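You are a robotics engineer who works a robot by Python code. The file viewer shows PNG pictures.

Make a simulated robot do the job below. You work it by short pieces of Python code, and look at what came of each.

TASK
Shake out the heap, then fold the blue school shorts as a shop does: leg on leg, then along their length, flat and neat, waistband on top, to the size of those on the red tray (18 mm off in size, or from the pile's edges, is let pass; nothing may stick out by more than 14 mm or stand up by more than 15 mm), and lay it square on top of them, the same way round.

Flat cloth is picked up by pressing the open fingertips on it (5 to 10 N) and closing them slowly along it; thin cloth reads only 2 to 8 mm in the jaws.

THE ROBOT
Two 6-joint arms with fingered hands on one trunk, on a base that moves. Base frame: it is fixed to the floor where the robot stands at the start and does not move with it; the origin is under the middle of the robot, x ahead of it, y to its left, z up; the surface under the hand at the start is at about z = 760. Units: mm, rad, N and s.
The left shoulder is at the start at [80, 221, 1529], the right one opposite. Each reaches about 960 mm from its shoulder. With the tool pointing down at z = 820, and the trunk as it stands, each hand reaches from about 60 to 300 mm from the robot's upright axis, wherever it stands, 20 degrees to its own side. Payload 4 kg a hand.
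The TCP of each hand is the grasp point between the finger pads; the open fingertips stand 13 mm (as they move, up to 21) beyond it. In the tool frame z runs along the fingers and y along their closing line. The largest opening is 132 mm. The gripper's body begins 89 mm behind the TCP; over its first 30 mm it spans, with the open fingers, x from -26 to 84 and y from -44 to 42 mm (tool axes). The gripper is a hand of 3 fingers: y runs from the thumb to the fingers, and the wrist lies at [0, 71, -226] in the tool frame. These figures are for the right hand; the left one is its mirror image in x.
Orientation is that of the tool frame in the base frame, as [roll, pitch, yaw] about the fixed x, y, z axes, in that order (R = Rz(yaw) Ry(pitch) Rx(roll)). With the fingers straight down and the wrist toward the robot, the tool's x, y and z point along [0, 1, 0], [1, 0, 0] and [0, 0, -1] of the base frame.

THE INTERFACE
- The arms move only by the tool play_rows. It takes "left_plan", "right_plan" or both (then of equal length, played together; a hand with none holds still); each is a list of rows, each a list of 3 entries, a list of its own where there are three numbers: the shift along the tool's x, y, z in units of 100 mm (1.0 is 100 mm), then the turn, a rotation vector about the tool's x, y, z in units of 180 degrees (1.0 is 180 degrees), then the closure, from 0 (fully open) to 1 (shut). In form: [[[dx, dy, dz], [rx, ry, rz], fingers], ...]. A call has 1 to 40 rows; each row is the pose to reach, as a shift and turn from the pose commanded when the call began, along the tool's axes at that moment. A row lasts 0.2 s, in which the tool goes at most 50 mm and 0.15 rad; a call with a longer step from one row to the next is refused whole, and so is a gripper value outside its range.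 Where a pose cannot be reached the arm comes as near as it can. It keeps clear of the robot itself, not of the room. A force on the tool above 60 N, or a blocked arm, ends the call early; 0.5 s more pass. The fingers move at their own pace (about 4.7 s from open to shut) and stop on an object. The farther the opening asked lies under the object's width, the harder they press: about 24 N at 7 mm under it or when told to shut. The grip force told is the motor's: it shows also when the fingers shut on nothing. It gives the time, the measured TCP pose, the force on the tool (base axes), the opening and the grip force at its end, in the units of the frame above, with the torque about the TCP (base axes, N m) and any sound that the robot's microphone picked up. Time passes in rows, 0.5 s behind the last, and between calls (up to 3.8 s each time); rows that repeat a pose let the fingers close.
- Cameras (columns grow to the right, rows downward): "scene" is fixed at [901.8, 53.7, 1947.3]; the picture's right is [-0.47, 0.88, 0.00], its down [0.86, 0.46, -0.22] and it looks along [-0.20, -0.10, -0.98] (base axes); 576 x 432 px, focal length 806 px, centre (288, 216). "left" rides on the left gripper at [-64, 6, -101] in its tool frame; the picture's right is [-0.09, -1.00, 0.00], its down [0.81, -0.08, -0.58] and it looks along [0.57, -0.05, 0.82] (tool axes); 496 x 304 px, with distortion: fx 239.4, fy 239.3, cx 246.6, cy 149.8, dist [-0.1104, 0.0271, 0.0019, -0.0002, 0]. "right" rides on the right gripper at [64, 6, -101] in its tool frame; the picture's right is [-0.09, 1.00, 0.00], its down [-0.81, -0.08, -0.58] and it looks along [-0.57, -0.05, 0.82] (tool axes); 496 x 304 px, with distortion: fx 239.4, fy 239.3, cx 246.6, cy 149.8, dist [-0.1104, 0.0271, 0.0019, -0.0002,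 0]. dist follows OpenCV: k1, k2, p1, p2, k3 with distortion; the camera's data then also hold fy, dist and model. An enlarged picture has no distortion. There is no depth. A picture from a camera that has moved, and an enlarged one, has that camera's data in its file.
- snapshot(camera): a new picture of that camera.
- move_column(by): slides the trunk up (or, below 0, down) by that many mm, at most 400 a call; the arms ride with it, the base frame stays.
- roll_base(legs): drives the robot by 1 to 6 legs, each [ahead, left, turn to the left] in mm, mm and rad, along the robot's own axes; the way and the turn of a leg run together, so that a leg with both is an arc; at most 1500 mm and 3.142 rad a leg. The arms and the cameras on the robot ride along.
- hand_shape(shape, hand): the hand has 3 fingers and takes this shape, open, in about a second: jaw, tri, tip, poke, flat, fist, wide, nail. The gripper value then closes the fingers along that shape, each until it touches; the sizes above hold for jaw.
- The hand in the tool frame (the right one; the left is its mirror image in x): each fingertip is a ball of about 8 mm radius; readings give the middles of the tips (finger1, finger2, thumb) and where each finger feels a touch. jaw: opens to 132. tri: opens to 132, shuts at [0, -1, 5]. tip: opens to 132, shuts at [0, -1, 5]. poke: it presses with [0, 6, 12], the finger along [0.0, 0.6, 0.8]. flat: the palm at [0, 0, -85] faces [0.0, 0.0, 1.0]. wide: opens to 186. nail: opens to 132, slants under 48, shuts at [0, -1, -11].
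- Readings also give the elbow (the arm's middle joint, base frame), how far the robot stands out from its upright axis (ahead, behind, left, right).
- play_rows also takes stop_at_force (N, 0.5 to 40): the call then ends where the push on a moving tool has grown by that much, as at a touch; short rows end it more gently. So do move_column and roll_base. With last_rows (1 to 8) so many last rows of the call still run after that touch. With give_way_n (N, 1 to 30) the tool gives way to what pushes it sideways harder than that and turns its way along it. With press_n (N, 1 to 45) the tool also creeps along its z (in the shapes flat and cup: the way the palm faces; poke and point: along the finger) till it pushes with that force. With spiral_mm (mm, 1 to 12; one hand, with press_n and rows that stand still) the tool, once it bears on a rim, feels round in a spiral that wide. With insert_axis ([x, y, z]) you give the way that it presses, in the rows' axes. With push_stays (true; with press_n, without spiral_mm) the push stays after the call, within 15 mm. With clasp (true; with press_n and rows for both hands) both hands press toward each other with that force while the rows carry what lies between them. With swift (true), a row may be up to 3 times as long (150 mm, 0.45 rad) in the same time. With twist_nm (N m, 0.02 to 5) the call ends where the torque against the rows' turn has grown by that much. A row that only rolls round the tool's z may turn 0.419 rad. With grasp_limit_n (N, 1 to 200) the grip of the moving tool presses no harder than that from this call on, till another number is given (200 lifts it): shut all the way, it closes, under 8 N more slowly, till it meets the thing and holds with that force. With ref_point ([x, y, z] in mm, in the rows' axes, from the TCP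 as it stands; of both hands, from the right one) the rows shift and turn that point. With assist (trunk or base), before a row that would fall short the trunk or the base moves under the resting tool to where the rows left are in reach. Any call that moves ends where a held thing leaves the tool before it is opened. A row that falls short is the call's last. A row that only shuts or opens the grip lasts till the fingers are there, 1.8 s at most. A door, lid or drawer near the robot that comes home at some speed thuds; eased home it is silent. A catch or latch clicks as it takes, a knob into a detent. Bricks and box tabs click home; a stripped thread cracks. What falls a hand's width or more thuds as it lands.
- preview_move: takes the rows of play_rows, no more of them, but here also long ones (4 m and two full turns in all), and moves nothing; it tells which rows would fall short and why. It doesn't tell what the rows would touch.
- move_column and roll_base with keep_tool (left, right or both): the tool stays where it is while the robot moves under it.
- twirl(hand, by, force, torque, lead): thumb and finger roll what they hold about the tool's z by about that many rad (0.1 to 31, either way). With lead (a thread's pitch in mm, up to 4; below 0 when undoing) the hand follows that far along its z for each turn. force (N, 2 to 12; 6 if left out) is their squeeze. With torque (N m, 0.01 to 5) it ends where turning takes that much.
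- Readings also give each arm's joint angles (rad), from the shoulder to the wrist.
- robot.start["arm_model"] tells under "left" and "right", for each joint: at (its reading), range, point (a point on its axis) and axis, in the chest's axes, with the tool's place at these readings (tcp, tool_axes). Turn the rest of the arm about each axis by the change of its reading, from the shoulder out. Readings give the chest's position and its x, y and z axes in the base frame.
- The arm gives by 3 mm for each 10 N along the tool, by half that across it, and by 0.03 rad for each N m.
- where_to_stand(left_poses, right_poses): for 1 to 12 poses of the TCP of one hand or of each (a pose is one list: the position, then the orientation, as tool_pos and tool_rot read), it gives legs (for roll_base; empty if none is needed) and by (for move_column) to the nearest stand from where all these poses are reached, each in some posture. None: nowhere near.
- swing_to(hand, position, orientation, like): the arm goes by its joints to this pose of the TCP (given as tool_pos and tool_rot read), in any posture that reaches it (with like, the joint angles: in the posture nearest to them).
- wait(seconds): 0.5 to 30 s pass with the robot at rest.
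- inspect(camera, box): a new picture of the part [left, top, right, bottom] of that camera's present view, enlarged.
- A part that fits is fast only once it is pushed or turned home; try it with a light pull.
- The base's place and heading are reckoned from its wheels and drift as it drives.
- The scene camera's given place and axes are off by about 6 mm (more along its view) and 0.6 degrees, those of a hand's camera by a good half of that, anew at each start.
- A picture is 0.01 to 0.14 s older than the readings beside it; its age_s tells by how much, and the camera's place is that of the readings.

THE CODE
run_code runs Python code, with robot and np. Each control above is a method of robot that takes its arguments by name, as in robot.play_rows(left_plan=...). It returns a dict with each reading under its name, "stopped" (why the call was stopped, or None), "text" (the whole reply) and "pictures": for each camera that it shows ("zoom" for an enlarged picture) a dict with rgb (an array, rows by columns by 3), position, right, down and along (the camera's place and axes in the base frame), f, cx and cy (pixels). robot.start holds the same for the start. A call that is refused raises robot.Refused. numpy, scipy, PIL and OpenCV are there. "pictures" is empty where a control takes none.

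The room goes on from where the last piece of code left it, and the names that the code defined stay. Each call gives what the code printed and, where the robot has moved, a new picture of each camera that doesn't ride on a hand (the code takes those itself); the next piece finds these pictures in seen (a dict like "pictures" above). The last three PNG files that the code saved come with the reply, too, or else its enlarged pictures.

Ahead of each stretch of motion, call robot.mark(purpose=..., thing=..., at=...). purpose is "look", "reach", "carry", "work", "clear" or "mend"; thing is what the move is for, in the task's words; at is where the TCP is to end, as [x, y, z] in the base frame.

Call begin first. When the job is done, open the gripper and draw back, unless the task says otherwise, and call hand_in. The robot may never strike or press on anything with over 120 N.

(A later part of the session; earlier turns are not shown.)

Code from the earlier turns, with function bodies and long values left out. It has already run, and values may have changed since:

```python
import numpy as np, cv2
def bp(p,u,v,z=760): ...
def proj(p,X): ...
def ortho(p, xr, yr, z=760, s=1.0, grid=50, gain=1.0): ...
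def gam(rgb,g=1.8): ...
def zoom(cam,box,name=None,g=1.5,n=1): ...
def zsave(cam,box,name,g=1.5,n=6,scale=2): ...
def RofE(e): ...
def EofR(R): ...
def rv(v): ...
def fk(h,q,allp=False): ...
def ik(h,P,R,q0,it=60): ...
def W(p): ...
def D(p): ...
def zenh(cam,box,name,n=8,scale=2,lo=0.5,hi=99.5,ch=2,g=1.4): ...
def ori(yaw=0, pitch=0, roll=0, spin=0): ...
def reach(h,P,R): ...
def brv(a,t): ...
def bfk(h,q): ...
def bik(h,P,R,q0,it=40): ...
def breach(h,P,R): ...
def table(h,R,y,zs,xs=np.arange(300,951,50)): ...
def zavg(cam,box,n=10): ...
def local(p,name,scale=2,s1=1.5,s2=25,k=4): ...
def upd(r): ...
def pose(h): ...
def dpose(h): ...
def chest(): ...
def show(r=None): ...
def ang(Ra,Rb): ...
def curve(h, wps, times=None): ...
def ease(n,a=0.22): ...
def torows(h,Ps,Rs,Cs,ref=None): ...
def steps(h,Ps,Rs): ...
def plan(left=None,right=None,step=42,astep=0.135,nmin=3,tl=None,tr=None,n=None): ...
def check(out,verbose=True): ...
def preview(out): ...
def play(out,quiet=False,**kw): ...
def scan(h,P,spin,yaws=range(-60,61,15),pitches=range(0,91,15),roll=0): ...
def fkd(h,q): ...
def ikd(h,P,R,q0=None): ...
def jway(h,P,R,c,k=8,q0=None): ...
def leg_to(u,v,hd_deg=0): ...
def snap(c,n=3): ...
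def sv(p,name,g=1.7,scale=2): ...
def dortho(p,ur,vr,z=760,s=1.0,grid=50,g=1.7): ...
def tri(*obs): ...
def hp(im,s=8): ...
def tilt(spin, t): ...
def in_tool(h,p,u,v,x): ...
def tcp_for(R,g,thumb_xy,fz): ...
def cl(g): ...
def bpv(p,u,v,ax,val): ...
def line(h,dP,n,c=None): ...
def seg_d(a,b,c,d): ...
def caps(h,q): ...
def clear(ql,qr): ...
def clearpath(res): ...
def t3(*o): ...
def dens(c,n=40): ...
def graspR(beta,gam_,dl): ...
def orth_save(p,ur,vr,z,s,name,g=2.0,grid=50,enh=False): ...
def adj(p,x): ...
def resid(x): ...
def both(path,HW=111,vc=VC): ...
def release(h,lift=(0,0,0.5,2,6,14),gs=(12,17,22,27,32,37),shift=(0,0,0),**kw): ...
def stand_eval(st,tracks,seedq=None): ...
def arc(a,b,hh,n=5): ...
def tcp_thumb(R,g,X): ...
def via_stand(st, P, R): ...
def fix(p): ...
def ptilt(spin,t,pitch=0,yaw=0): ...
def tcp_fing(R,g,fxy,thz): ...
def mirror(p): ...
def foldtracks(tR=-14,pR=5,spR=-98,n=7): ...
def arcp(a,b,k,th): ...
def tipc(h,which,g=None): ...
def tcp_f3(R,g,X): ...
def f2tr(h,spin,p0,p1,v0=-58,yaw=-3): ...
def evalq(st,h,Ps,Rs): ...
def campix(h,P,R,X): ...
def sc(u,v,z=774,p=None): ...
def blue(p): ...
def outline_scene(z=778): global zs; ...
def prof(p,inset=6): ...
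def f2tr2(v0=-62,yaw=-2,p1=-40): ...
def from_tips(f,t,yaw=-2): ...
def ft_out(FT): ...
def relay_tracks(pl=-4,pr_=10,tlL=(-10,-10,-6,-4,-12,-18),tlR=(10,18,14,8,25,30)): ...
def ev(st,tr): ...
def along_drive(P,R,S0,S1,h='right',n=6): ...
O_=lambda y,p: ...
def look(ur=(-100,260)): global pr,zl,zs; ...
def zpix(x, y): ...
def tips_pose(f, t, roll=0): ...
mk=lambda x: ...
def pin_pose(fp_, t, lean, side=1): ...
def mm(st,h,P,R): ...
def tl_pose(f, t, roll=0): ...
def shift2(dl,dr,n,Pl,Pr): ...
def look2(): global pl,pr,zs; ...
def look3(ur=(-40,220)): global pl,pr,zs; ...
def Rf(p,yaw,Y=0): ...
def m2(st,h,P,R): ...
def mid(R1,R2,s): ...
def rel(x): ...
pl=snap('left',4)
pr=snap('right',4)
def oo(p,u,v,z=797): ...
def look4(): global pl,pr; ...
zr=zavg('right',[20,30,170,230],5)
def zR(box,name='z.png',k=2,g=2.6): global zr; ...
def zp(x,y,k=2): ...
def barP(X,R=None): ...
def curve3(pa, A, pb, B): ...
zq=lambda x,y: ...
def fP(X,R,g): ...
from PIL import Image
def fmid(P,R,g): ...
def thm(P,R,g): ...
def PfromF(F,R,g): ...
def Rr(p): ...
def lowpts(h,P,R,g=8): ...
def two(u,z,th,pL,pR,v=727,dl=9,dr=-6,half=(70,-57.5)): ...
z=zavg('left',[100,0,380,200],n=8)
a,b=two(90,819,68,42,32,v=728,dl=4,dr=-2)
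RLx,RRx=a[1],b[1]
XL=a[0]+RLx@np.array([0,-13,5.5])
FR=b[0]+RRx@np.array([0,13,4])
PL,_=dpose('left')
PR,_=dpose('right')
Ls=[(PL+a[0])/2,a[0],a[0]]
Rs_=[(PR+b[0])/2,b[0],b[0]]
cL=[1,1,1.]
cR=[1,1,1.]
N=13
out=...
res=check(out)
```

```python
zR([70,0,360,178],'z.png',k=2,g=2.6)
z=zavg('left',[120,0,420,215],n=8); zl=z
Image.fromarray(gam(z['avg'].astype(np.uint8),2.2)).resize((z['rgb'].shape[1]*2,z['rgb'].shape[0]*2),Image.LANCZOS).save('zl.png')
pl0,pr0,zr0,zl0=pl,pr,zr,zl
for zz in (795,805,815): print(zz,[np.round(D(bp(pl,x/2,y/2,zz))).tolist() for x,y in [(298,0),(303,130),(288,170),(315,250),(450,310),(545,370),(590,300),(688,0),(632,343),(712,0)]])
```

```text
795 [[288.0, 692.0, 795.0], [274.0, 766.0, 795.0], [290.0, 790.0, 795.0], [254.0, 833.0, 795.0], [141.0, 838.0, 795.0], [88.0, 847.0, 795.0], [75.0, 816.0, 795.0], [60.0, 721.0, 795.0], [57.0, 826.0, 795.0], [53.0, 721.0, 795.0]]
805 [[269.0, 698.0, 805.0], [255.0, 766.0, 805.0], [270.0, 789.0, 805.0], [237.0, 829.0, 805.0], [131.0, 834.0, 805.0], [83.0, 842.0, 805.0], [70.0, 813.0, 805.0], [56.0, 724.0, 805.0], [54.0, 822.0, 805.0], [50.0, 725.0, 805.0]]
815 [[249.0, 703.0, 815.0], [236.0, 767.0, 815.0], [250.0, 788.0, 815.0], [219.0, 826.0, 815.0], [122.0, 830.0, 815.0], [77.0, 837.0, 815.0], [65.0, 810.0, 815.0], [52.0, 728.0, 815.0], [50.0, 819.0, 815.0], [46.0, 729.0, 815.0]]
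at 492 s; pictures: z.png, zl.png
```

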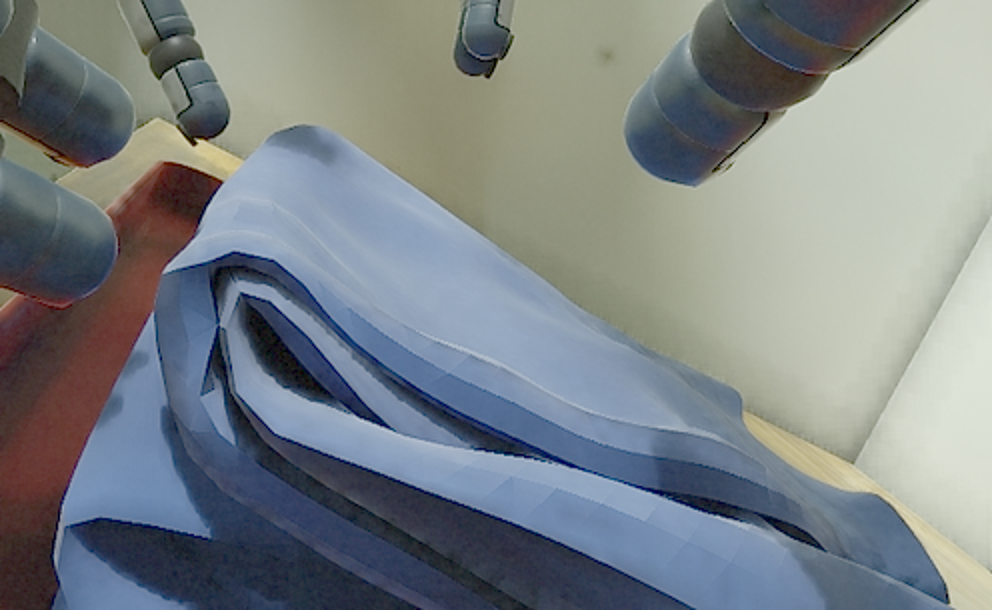

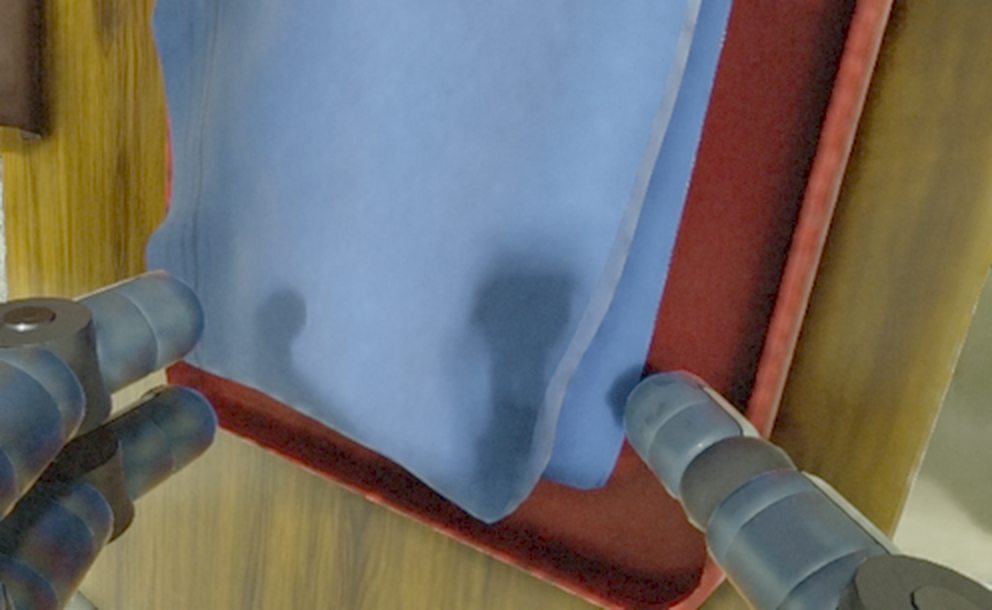

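```python
def zv(x,y,v,p=None):
    p=p or zr; q=zp(x,y)[1]
    return np.round(bpv(p,q[0]/2,q[1]/2,1,v))
print(D(pr['position']))
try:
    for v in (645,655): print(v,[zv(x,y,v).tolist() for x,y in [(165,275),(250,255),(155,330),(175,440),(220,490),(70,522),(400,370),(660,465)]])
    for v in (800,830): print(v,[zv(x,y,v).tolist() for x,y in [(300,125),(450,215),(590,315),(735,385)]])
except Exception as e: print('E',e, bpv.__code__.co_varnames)
print(t3((pl,(545,370)),(pr,(555,275))))
```

```text
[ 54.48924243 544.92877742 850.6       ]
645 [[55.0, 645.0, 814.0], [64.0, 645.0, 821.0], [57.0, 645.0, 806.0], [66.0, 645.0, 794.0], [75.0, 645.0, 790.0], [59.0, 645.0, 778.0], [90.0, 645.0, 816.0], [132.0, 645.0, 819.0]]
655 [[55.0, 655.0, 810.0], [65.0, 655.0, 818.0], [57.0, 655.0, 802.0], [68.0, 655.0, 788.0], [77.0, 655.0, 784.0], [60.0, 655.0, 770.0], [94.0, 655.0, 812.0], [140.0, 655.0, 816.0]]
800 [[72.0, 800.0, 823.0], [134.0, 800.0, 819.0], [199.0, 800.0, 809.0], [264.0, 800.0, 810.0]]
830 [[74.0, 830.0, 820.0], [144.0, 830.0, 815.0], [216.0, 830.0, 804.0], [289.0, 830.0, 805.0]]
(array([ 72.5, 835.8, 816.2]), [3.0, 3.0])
at 492 s; pictures: none, as the robot has not moved
```

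```python
PL,RL=dpose('left'); PR,RR=dpose('right')
Ro=Rf(20,-30,0); cam=np.array([82,728,1035.]); Po=cam-Ro@np.array([-64,6,-101]); print(Po)
Rs1=ori(spin=180,roll=52,yaw=-2,pitch=10)
Lw=[(np.array([85,790,885.]),mid(RL,Ro,0.35),cl(100)),(np.array([105,755,915.]),mid(RL,Ro,0.75),cl(125)),(Po,Ro,0.0)]
Rw=[(np.array([85,630,862.]),mid(RR,Rs1,0.3),cl(95)),(np.array([125,580,850.]),mid(RR,Rs1,0.75),cl(115)),(np.array([150,555,824.]),Rs1,0.0)]
out=plan(left=Lw,right=Rw,step=18)
res=check(out); print(clearpath(res)); 
def digits(h,P,R,g):
    s=1 if h=='right' else -1
    pts={'f1':(12,g/2+8,5),'f2':(-12,g/2+8,5),'th':(0,-g/2-8,5)}
    return {k:np.round(P+R@np.array(v,float)).tolist() for k,v in pts.items()}
for w,g in zip(Rw,(95,115,132)): print(digits('right',w[0],w[1],g))
print(lowpts('right',*Rw[-1][:2]))
print(np.round(out['right'][0]).tolist())
```

```text
[117.22250027 732.92562584 920.68414946]
left rows 12 max err 0.0 min margin 0.13 at 11 end q [-0.3   0.07  0.    1.56  0.52 -1.88  0.13] max dq 0.08
right rows 12 max err 0.0 min margin 0.81 at 9 end q [ 0.43  0.08  0.    0.99  1.45 -0.99  2.18] max dq 0.13
arm gap (95, 'fing2', 'fing2') at 0 end (155, 'fing2', 'fing2')
None
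{'f1': [40.0, 629.0, 827.0], 'f2': [33.0, 644.0, 844.0], 'th': [137.0, 631.0, 883.0]}
{'f1': [65.0, 579.0, 820.0], 'f2': [61.0, 594.0, 839.0], 'th': [189.0, 581.0, 865.0]}
{'f1': [79.0, 554.0, 799.0], 'f2': [76.0, 569.0, 817.0], 'th': [224.0, 556.0, 834.0]}
{'fk1': [97.0, 532.0, 819.0], 'fk2': [94.0, 547.0, 838.0], 'fk3': [87.0, 506.0, 838.0], 'tk': [198.0, 536.0, 846.0], 'tk2': [200.0, 510.0, 867.0], 'cam1': [106.0, 435.0, 805.0], 'cam2': [191.0, 432.0, 820.0], 'cam3': [102.0, 411.0, 824.0], 'body': [94.0, 503.0, 891.0], 'body2': [178.0, 500.0, 906.0], 'wrist': [50.0, 380.0, 949.0]}
[[74.0, 660.0, 846.0], [76.0, 653.0, 852.0], [80.0, 640.0, 860.0], [86.0, 627.0, 862.0], [95.0, 615.0, 861.0], [105.0, 602.0, 858.0], [116.0, 590.0, 854.0], [126.0, 579.0, 850.0], [135.0, 569.0, 842.0], [143.0, 561.0, 833.0], [148.0, 556.0, 826.0], [150.0, 555.0, 824.0]]
at 492 s; pictures: none, as the robot has not moved
```

```python
robot.mark(purpose='clear',thing='blue school shorts',at=[float(x) for x in W(Po)])
play(out)
look4()
```

```text
t 494.6 stopped None chest [-345.  743. 1515.] base [518.3, 817.5, -0.325]
  left desk [117.9 733.4 921.2] z [ 0.3  -0.5  -0.81] y [0.94 0.   0.34] F [-0.1  1.2  0.2] gap 131.8 grip 0.0 q [-0.3   0.05  0.    1.59  0.53 -1.88  0.13]
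  right desk [150.5 554.8 823.8] z [ 0.13  0.79 -0.6 ] y [-0.98  0.03 -0.18] F [-3.5 -1.4 -3.7] gap 131.4 grip 0.0 q [ 0.44  0.07  0.    1.01  1.45 -1.    2.18]
   left joints allow a turn about the tool's z of [2.967, -2.793]
   right joints allow a turn about the tool's z of [0.524, -0.873]
   stops so far 1
at 495 s; pictures: scene, l.png, r.png
```

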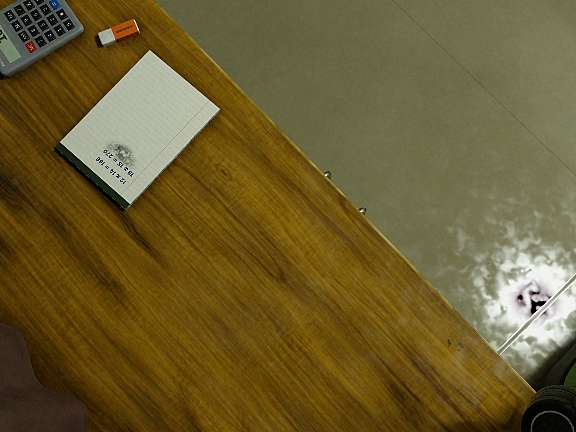

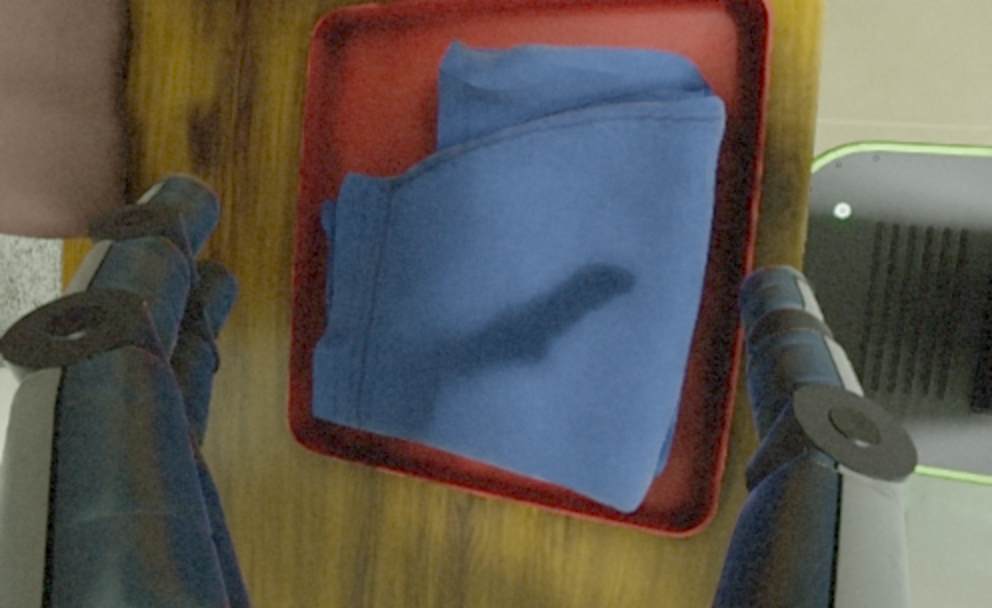

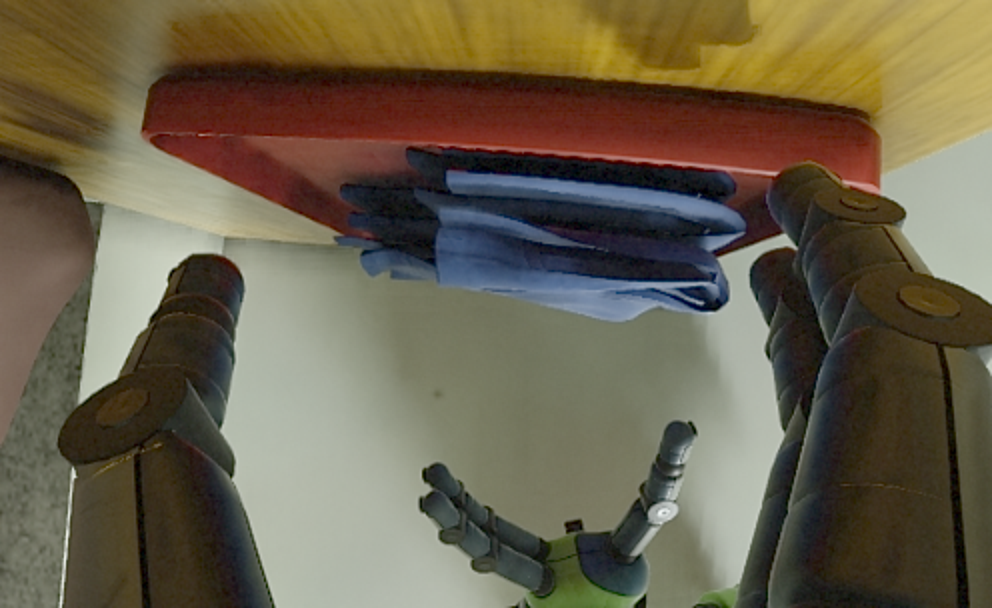

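```python
zR([160,55,385,175],'z.png',k=2,g=2.8)
z=zavg('left',[135,0,395,275],n=10); zl=z
print(z['rgb'].shape)
Image.fromarray(gam(z['avg'].astype(np.uint8),2.0)).resize((z['rgb'].shape[1]*2,z['rgb'].shape[0]*2),Image.LANCZOS).save('zl.png')
pl1,pr1,zr1,zl1=pl,pr,zr,zl
im=dortho(pl,(20,320),(570,870),z=805,s=3.0,grid=50,g=1.8)
print(type(im))
try:
    im.save('o.png')
except Exception as e:
    Image.fromarray(im).save('o.png')
```

```text
(305, 496, 3)
<class 'numpy.ndarray'>
at 495 s; pictures: z.png, zl.png, o.png
```

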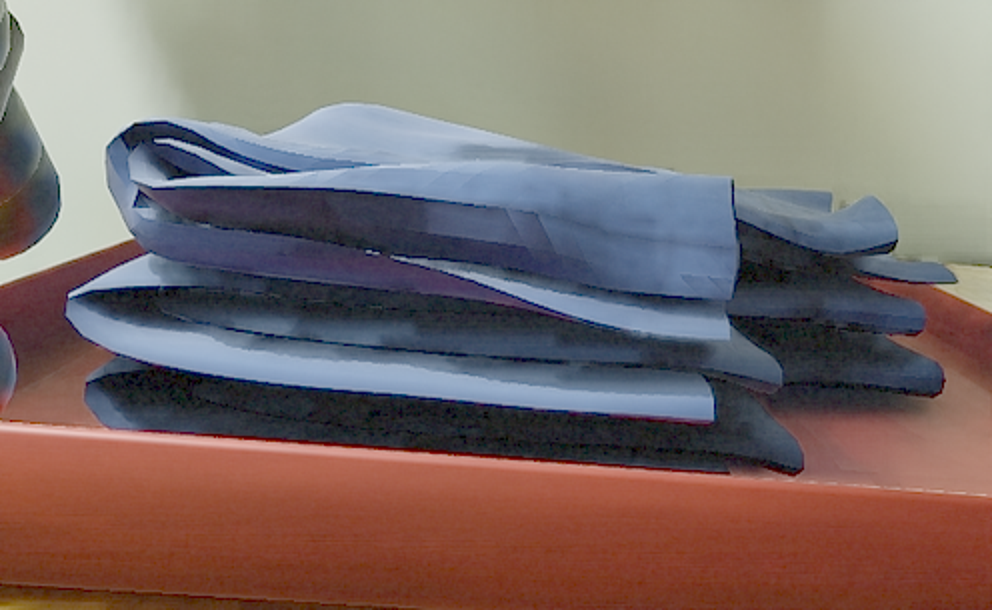

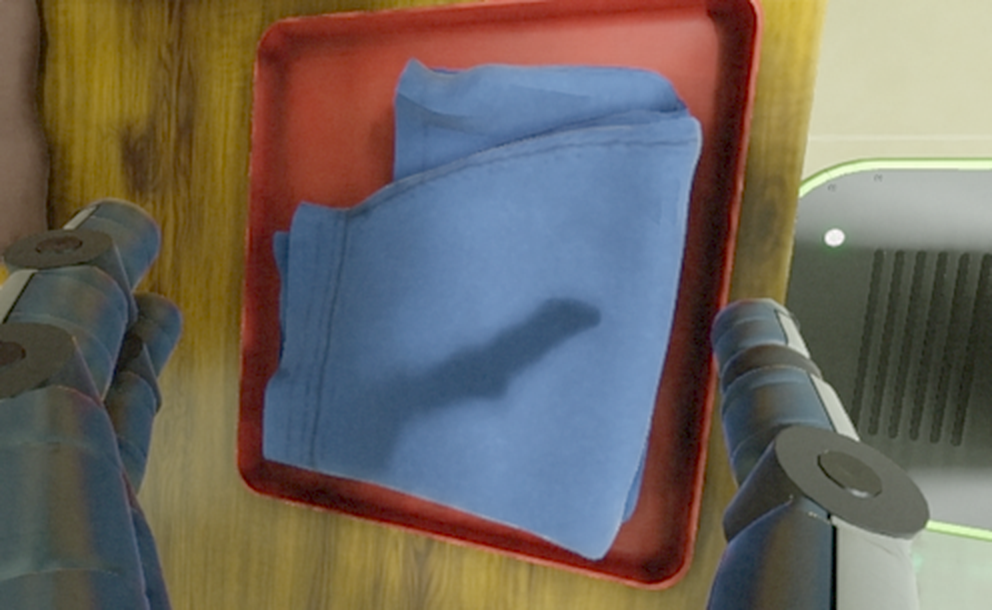

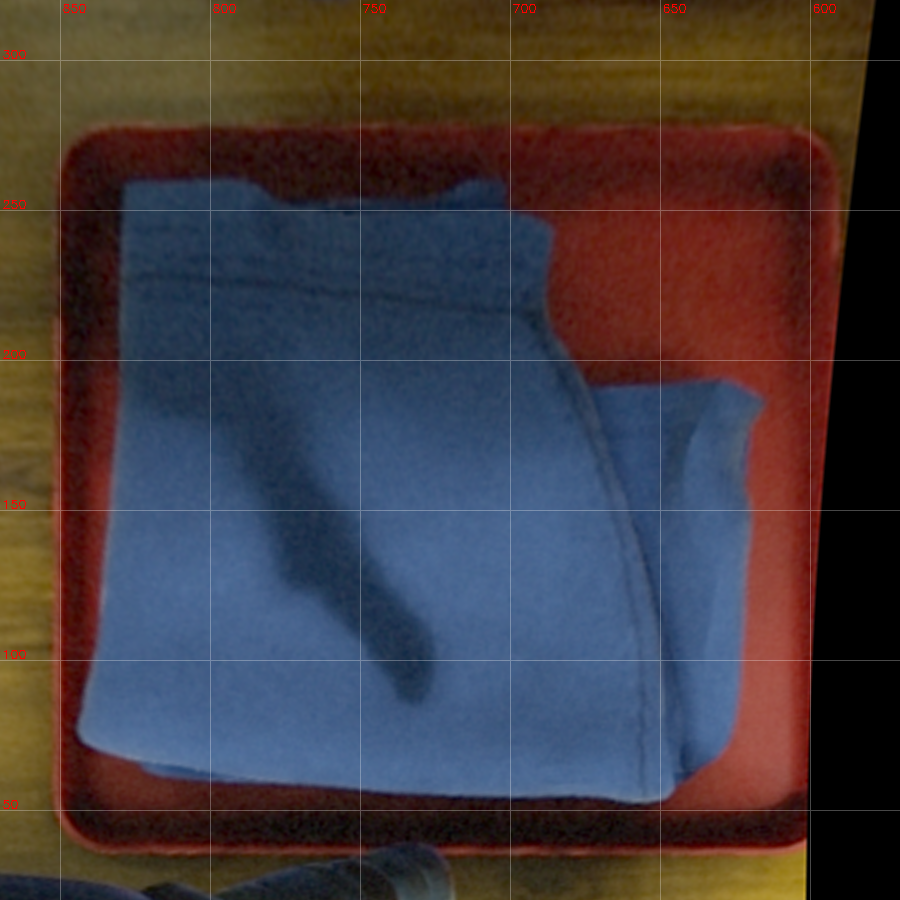

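```python
print(np.round(D(zr['position'])),np.round(D(zl['position'])))
def zv(x,y,v,p=None):
    p=p or zr; H,Wd=p['rgb'].shape[:2]
    q=zp(x,y)[1]
    return np.round(bpv(p,q[0]/2,q[1]/2,1,v),1).tolist()
for nm,(x,y),vs in [('loop top R',(165,120),(648,655)),('loop bottom R',(170,255),(645,655)),('pile top fold',(150,255),(650,670)),('pile apex',(70,300),(635,640)),('pile2 apex',(88,385),(630,640)),('left hump',(350,103),(800,820,835)),('mid dip',(265,133),(720,760)),('hem ridge',(733,178),(630,640)),('hem edge up',(733,298),(615,620)),('hem edge low',(728,338),(615,620)),('pile hem',(712,420),(610,612)),('pile hem top',(712,375),(620,630)),('waist R up',(895,235),(686,690)),('waist hump',(870,196),(700,710)),('waist L',(830,192),(785,800)),('waist low',(955,280),(700,705)),('pile waist',(925,320),(698,700)),('pile2 waist',(943,385),(698,700)),('mid top',(550,150),(800,830))]:
    print(nm,[zv(x,y,v) for v in vs])
```

```text
[139. 436. 833.] [  83.  728. 1035.]
loop top R [[67.2, 648.0, 821.2], [64.9, 655.0, 820.8]]
loop bottom R [[71.5, 645.0, 794.3], [68.2, 655.0, 792.4]]
pile top fold [[65.9, 650.0, 793.0], [59.0, 670.0, 789.2]]
pile apex [[57.0, 635.0, 785.9], [55.0, 640.0, 784.7]]
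pile2 apex [[63.6, 630.0, 771.3], [59.7, 640.0, 768.1]]
left hump [[78.2, 800.0, 824.9], [74.8, 820.0, 824.5], [72.3, 835.0, 824.1]]
mid dip [[69.5, 720.0, 816.2], [59.7, 760.0, 813.8]]
hem ridge [[181.4, 630.0, 821.8], [183.6, 640.0, 821.3]]
hem edge up [[180.6, 615.0, 800.9], [181.7, 620.0, 800.0]]
hem edge low [[180.5, 615.0, 793.5], [181.6, 620.0, 792.4]]
pile hem [[178.1, 610.0, 779.8], [178.5, 612.0, 779.1]]
pile hem top [[179.4, 620.0, 785.2], [181.5, 630.0, 782.6]]
waist R up [[237.3, 686.0, 808.0], [238.9, 690.0, 807.6]]
waist hump [[234.6, 700.0, 816.5], [238.2, 710.0, 815.8]]
waist L [[250.6, 785.0, 811.0], [255.3, 800.0, 810.1]]
waist low [[261.1, 700.0, 795.8], [263.4, 705.0, 795.1]]
pile waist [[253.1, 698.0, 784.5], [254.0, 700.0, 784.1]]
pile2 waist [[260.3, 698.0, 767.1], [261.3, 700.0, 766.6]]
mid top [[150.4, 800.0, 815.3], [151.3, 830.0, 813.8]]
at 495 s; pictures: none, as the robot has not moved
```

```python
zR([190,80,290,142],'z.png',k=2,g=3.0)
zh=zr
z=zavg('left',[205,10,320,85],n=14); zl=z
a=z['avg']; a=np.clip((a-a.min())/(np.percentile(a,99.5)-a.min()),0,1)**0.9*255
Image.fromarray(a.astype(np.uint8)).resize((z['rgb'].shape[1]*2,z['rgb'].shape[0]*2),Image.LANCZOS).save('zl.png')
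```

```text
at 495 s; pictures: z.png, zl.png
```

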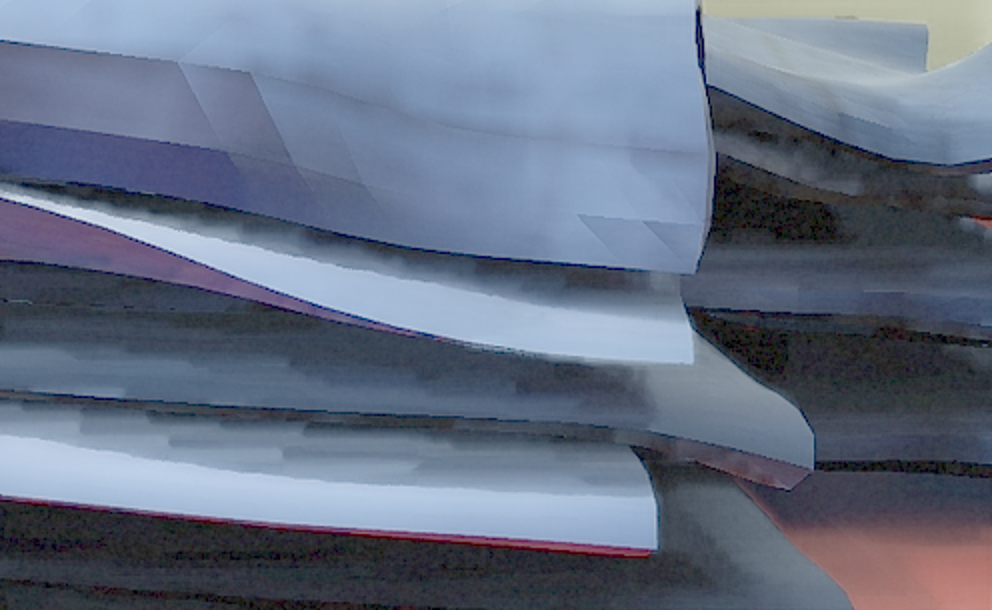

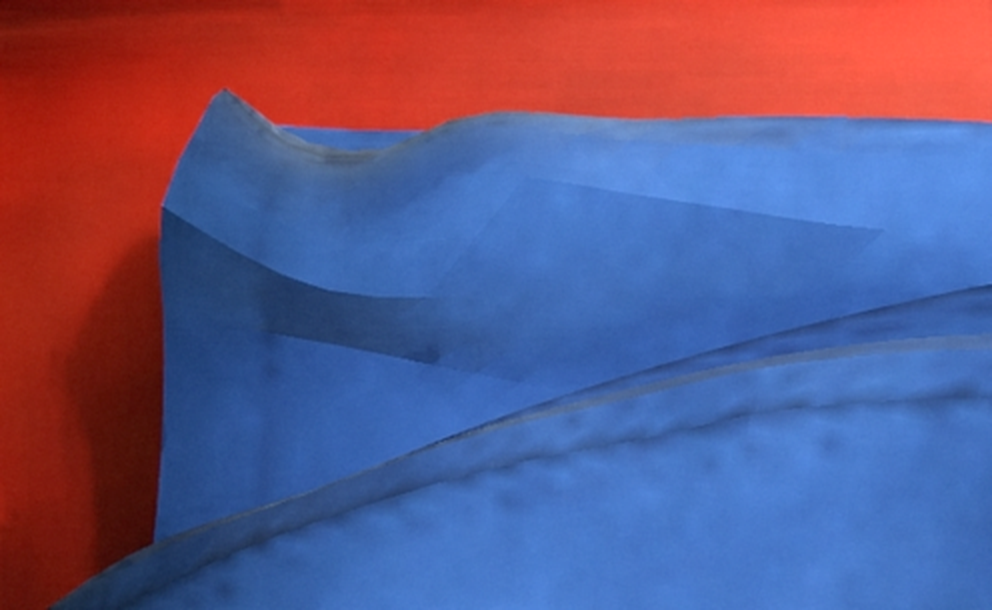

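```python
def Rsp(phi=4.3,pitch=0):
    e=np.array([np.sin(np.radians(phi)),np.cos(np.radians(phi)),0]); zt=np.array([np.sin(np.radians(pitch)),0,-np.cos(np.radians(pitch))])
    e=e-zt*(e@zt); e/=np.linalg.norm(e); return np.column_stack([np.cross(e,zt),e,zt])
Rp=Rsp(4.3,3)
PL,RL=dpose('left')
Pc=np.array([74,742,828.])
Lw=[(np.array([100,738,900.]),mid(RL,Rp,0.55),0.0),(np.array([78,742,862.]),Rp,0.0),(Pc,Rp,0.0)]
out=plan(left=Lw,step=20)
res=check(out); print(clearpath(res)); print(digits('left',Pc,Rp,132)); print(lowpts('left',Pc,Rp))
low=[min(v[2] for v in digits('left',P,R,132).values()) for P,R in zip(out['left'][0],out['left'][1])]; print(low)
preview(out)
```

```text
left rows 18 max err 0.0 min margin 0.13 at 0 end q [-0.43  0.    0.    1.42  0.68 -1.2   1.72] max dq 0.13
arm gap (125, 'th', 'fing2') at 17 end (125, 'th', 'fing2')
None
{'f1': [68.0, 817.0, 823.0], 'f2': [92.0, 815.0, 824.0], 'th': [69.0, 668.0, 823.0]}
{'fk1': [89.0, 793.0, 851.0], 'fk2': [65.0, 795.0, 850.0], 'fk3': [87.0, 799.0, 884.0], 'tk': [69.0, 690.0, 850.0], 'tk2': [67.0, 684.0, 883.0], 'cam1': [156.0, 778.0, 921.0], 'cam2': [150.0, 692.0, 921.0], 'cam3': [155.0, 778.0, 951.0], 'body': [47.0, 786.0, 916.0], 'body2': [40.0, 700.0, 915.0], 'wrist': [67.0, 813.0, 1054.0]}
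[892.0, 893.0, 894.0, 895.0, 895.0, 895.0, 894.0, 893.0, 891.0, 889.0, 887.0, 883.0, 877.0, 869.0, 860.0, 847.0, 829.0, 823.0]
every row is in reach
left fingertips at the last pose, as now bent (base frame): [[953.0, 740.0, 824.0], [931.0, 749.0, 822.0], [883.0, 608.0, 823.0]]
at 495 s; pictures: scene
```

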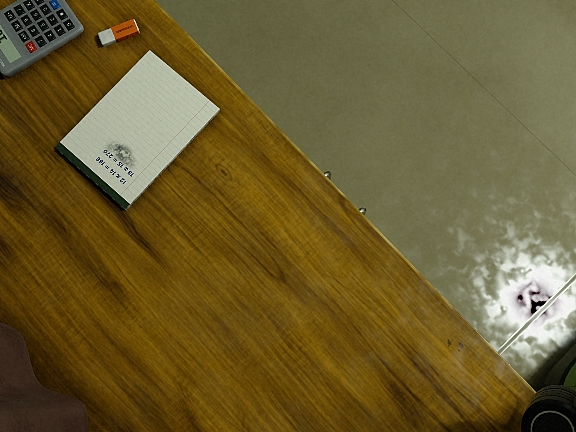

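```python
Rp=Rsp(7.5,3)
Pc=np.array([76,742,826.])
Lw=[(np.array([100,738,895.]),mid(RL,Rp,0.55),0.0),(np.array([78,742,852.]),Rp,0.0),(Pc,Rp,0.0)]
out=plan(left=Lw,step=14)
res=check(out); print(digits('left',Pc,Rp,132))
robot.mark(purpose='work',thing='blue school shorts',at=[float(x) for x in W(np.array([76,742,812.]))])
play(out)
r=robot.play_rows(left_plan=[[[0,0,0],[0,0,0],0.0]]*8,press_n=18); upd(r); show(r)
look4()
zR([160,55,385,175],'z.png',k=2,g=2.8)
```

```text
left rows 21 max err 0.0 min margin 0.13 at 0 end q [-0.42  0.02  0.    1.4   0.69 -1.23  1.66] max dq 0.11
{'f1': [74.0, 817.0, 821.0], 'f2': [98.0, 814.0, 822.0], 'th': [67.0, 669.0, 821.0]}
t 499.3 stopped None chest [-345.  743. 1515.] base [518.3, 817.5, -0.325]
  left desk [ 76.2 741.7 826. ] z [ 0.06  0.   -1.  ] y [0.13 0.99 0.01] F [-0.1  1.   1.5] gap 131.8 grip 0.0 q [-0.43  0.    0.    1.42  0.68 -1.23  1.67]
  right desk [150.6 554.7 823.9] z [ 0.13  0.78 -0.6 ] y [-0.98  0.03 -0.18] F [-3.6 -1.6 -3.8] gap 131.4 grip 0.1 q [ 0.43  0.07  0.    1.01  1.45 -1.    2.18]
   left joints allow a turn about the tool's z of [5.061, -0.873]
   stops so far 1
t 501.6 stopped None chest [-347.  743. 1515.] base [518.3, 817.5, -0.325]
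  left desk [ 77.2 740.5 814.1] z [ 0.06 -0.   -1.  ] y [0.13 0.99 0.01] F [-2.8 -0.2 14.9] gap 130.7 grip 0.2 q [-0.43  0.02  0.    1.36  0.7  -1.19  1.64]
  right desk [150.2 554.7 824.1] z [ 0.14  0.79 -0.6 ] y [-0.98  0.03 -0.18] F [-3.5 -1.7 -3.8] gap 131.4 grip 0.1 q [ 0.43  0.07  0.    1.01  1.45 -1.    2.18]
   left_mean force [-1.22, 1.56, 9.86]
   right_mean force [-3.91, -0.3, -3.77]
   left joints allow a turn about the tool's z of [5.061, -1.047]
   stops so far 1
at 502 s; pictures: scene, l.png, r.png, z.png
```

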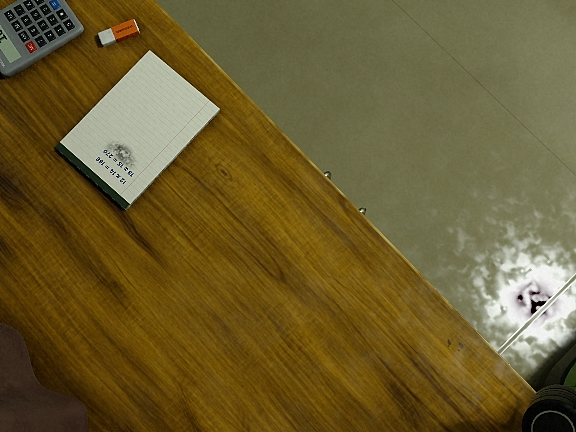

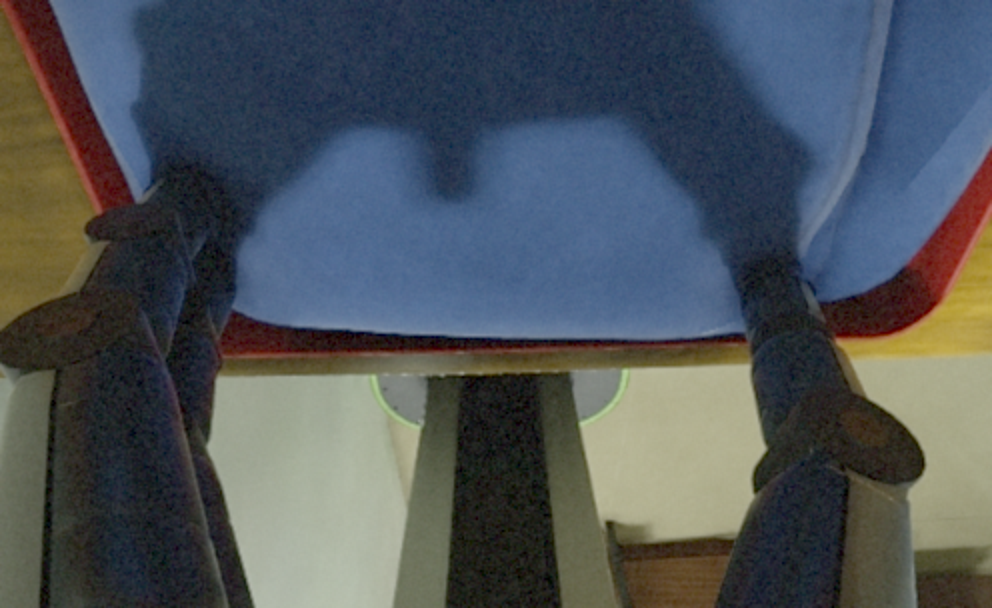

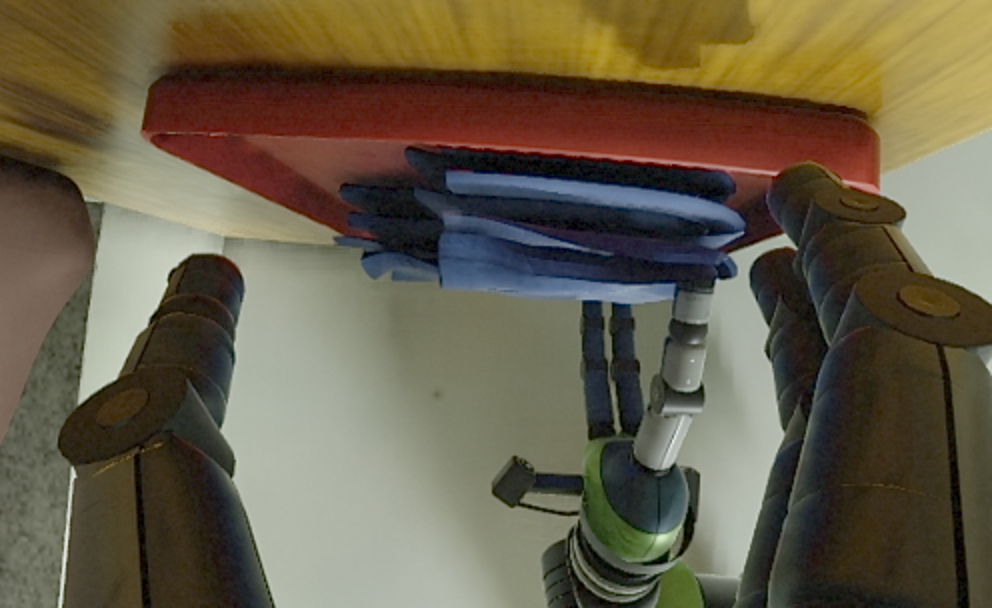

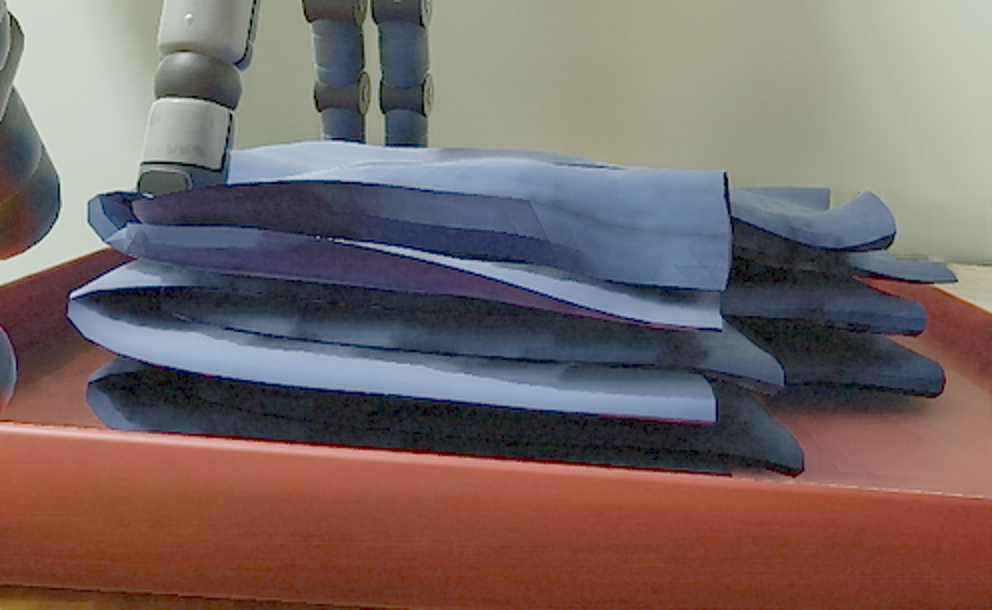

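```python
Pu=np.array([74,742,846.])
Rp2=Rsp(6,3)
Ps=np.array([[76.5,741,820],[76,741.5,830],[75,742,840],[74,742,845]]+[Pu.tolist()]*5,float)
cs=np.array([0,0,cl(120),cl(100)]+[cl(84)]*5)
out={'left':(Ps,np.array([Rp]*2+[Rp2]*7),cs)}
play(out)
zR([160,55,385,175],'z.png',k=2,g=2.8)
zr2=zr
```

```text
t 503.7 stopped None chest [-345.  743. 1515.] base [518.3, 817.5, -0.325]
  left desk [ 74.  743.  840.2] z [ 0.05  0.   -1.  ] y [0.11 0.99 0.01] F [-0.4  1.1  0.1] gap 85.0 grip 0.2 q [-0.43 -0.01  0.    1.48  0.67 -1.25  1.72]
  right desk [150.6 554.7 823.9] z [ 0.13  0.78 -0.6 ] y [-0.98  0.03 -0.18] F [-3.2 -2.3 -3.3] gap 131.4 grip 0.1 q [ 0.43  0.07  0.    1.01  1.45 -1.    2.18]
   left_mean force [0.01, 0.87, 0.15]
   right_mean force [-3.92, -1.09, -3.2]
   left joints allow a turn about the tool's z of [1.571, -0.873]
   stops so far 1
at 504 s; pictures: scene, z.png
```

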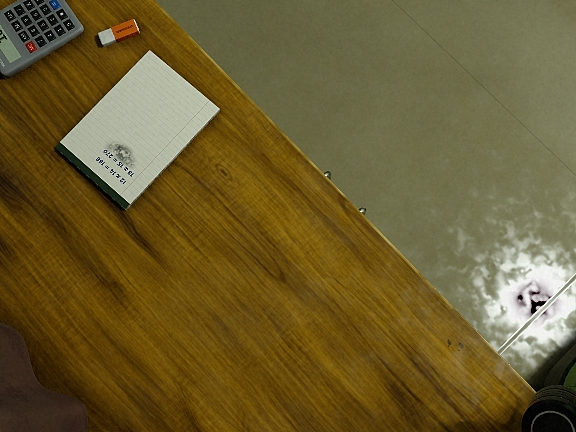

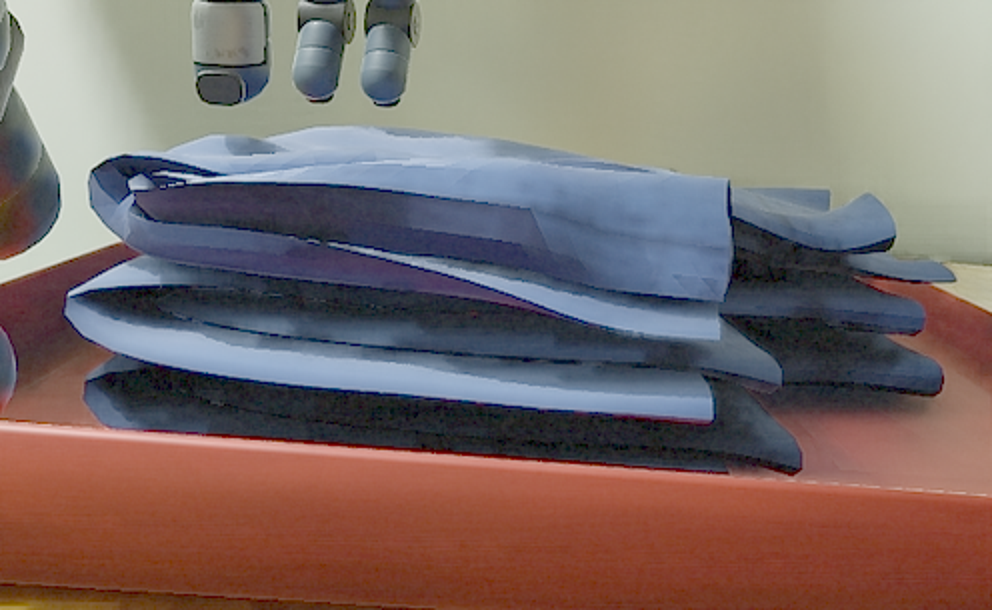

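```python
Rp3=Rsp(9.5,3)
def dab(u,v,zlo,g,g2,ztop=838,hold=5,wait=4):
    P=[[u,v,828],[u,v,818],[u,v,812],[u,v,zlo]]+[[u,v,zlo]]*hold+[[u,v,817],[u,v,829],[u,v,ztop]]+[[u,v,ztop]]*wait
    c=[cl(g)]*(4+hold+2)+[cl(g2)]*(1+wait)
    return P,c
P1,c1=dab(73,742,809,84,36,wait=7); P2,c2=dab(71,742,809,36,36,wait=0)
Ps=np.array(P1+P2,float); cs=np.array(c1+c2)
out={'left':(Ps,np.array([Rp3]*len(Ps)),cs)}
print(len(Ps)); res=check(out)
robot.mark(purpose='work',thing='blue school shorts',at=[float(x) for x in W(np.array([71,742,812.]))])
play(out)
zR([160,55,385,175],'z.png',k=2,g=2.8)
pl=snap('left',4); sv(pl,'l.png')
```

```text
31
left rows 31 max err 0.0 min margin 0.73 at 11 end q [-0.43  0.    0.    1.45  0.69 -1.28  1.66] max dq 0.05
t 510.5 stopped None chest [-345.  743. 1515.] base [518.4, 817.5, -0.325]
  left desk [ 70.9 742.  838.4] z [ 0.05  0.   -1.  ] y [0.16 0.99 0.01] F [0.2 0.8 0.2] gap 36.3 grip 0.0 q [-0.43 -0.    0.    1.47  0.68 -1.28  1.67]
  right desk [150.6 554.7 824. ] z [ 0.13  0.78 -0.6 ] y [-0.98  0.03 -0.18] F [-3.8 -2.4 -3.2] gap 131.4 grip 0.0 q [ 0.43  0.07  0.    1.01  1.45 -1.    2.18]
   left joints allow a turn about the tool's z of [1.571, -1.047]
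   stops so far 1
at 511 s; pictures: scene, z.png, l.png
```

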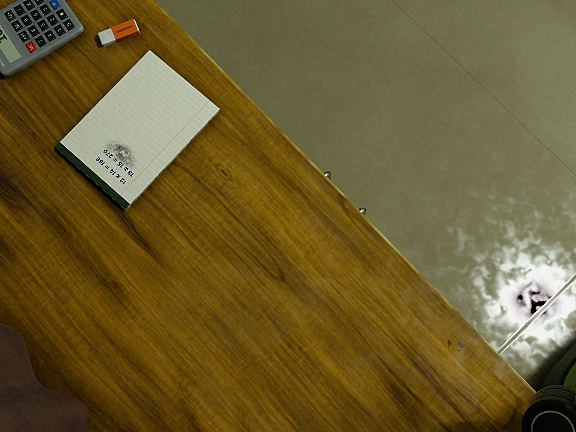

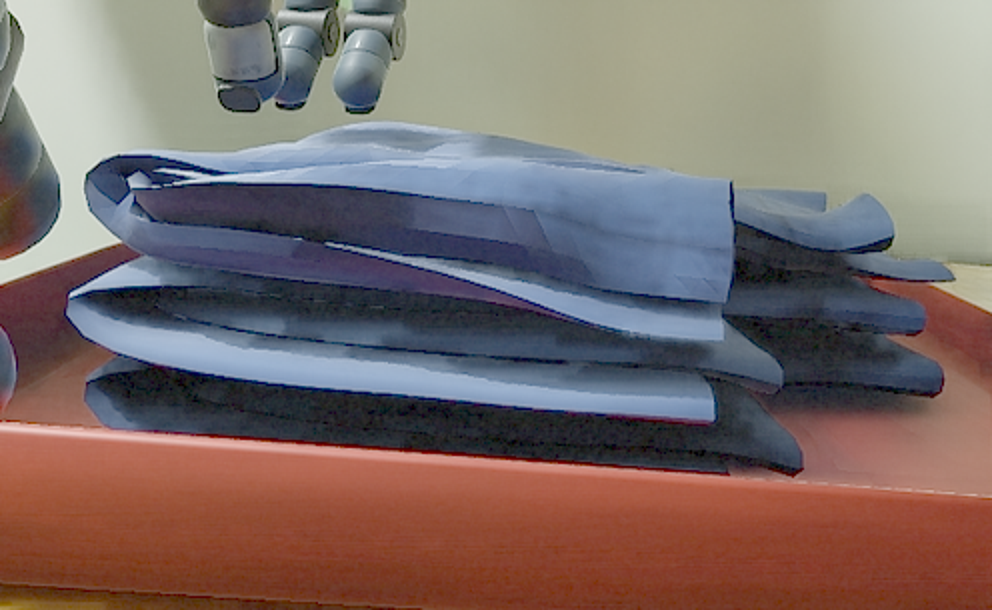

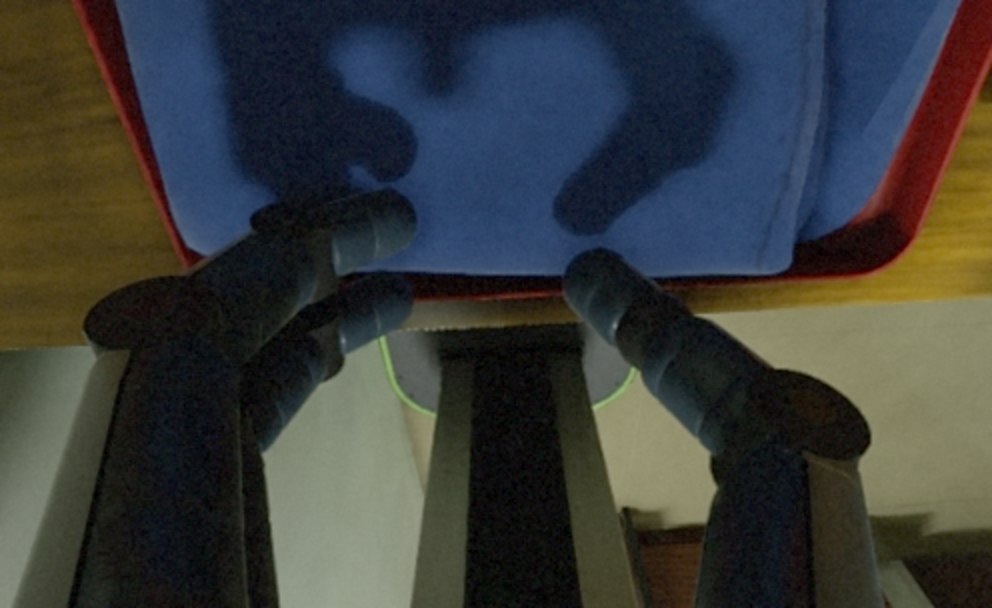

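```python
Rp4=Rsp(3,3)
P1,c1=dab(89,797,808,36,36,wait=0,hold=6)
Ps=np.array([[74,752,839],[81,775,840],[87,793,837]]+P1,float); cs=np.array([cl(36)]*3+c1)
Rs=np.array([Rp3,mid(Rp3,Rp4,0.5)]+[Rp4]*(len(Ps)-2))
out={'left':(Ps,Rs,cs)}
res=check(out)
robot.mark(purpose='work',thing='blue school shorts',at=[float(x) for x in W(np.array([89,797,812.]))])
play(out)
zR([160,55,385,175],'z.png',k=2,g=2.8)
pl=snap('left',4); sv(pl,'l.png')
for P,R in [((168,606,808),Rsp(0,3)),((116,606,808),Rsp(0,3)),((168,606,808),Rsp(0,12))]:
    o=plan(left=[(np.array([130,700,850.]),R,cl(36)),(np.array(P,float),R,cl(36))]); res=check(o); print(clearpath(res))
```

```text
left rows 16 max err 0.0 min margin 0.70 at 1 end q [-0.28 -0.02  0.    1.48  0.7  -1.3   1.63] max dq 0.06
t 514.2 stopped None chest [-345.  743. 1515.] base [518.4, 817.5, -0.325]
  left desk [ 88.6 797.4 837.9] z [ 0.06 -0.   -1.  ] y [0.05 1.   0.  ] F [0.7 0.8 0.3] gap 35.9 grip 0.0 q [-0.28 -0.04  0.    1.5   0.69 -1.3   1.63]
  right desk [150.3 554.7 824.2] z [ 0.13  0.78 -0.6 ] y [-0.98  0.03 -0.18] F [-3.8 -2.1 -3.8] gap 131.4 grip 0.1 q [ 0.43  0.07  0.    1.01  1.44 -1.    2.18]
   left joints allow a turn about the tool's z of [1.396, -1.047]
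   stops so far 1
left rows 7 max err 0.0 min margin 0.58 at 6 end q [-0.6   0.53  0.    0.61  0.77 -0.83  1.7 ] max dq 0.27
arm gap (-4, 'th', 'th2') at 6 end (-4, 'th', 'th2')
None
left rows 7 max err 0.0 min margin 0.72 at 0 end q [-0.66  0.34  0.    0.92  0.68 -0.88  1.86] max dq 0.15
arm gap (-7, 'th', 'fing2') at 6 end (-7, 'th', 'fing2')
None
left rows 7 max err 0.0 min margin 0.74 at 0 end q [-0.64  0.4   0.    0.81  0.69 -0.74  1.72] max dq 0.23
arm gap (-6, 'th2', 'th2') at 6 end (-6, 'th2', 'th2')
None
at 514 s; pictures: scene, z.png, l.png
```

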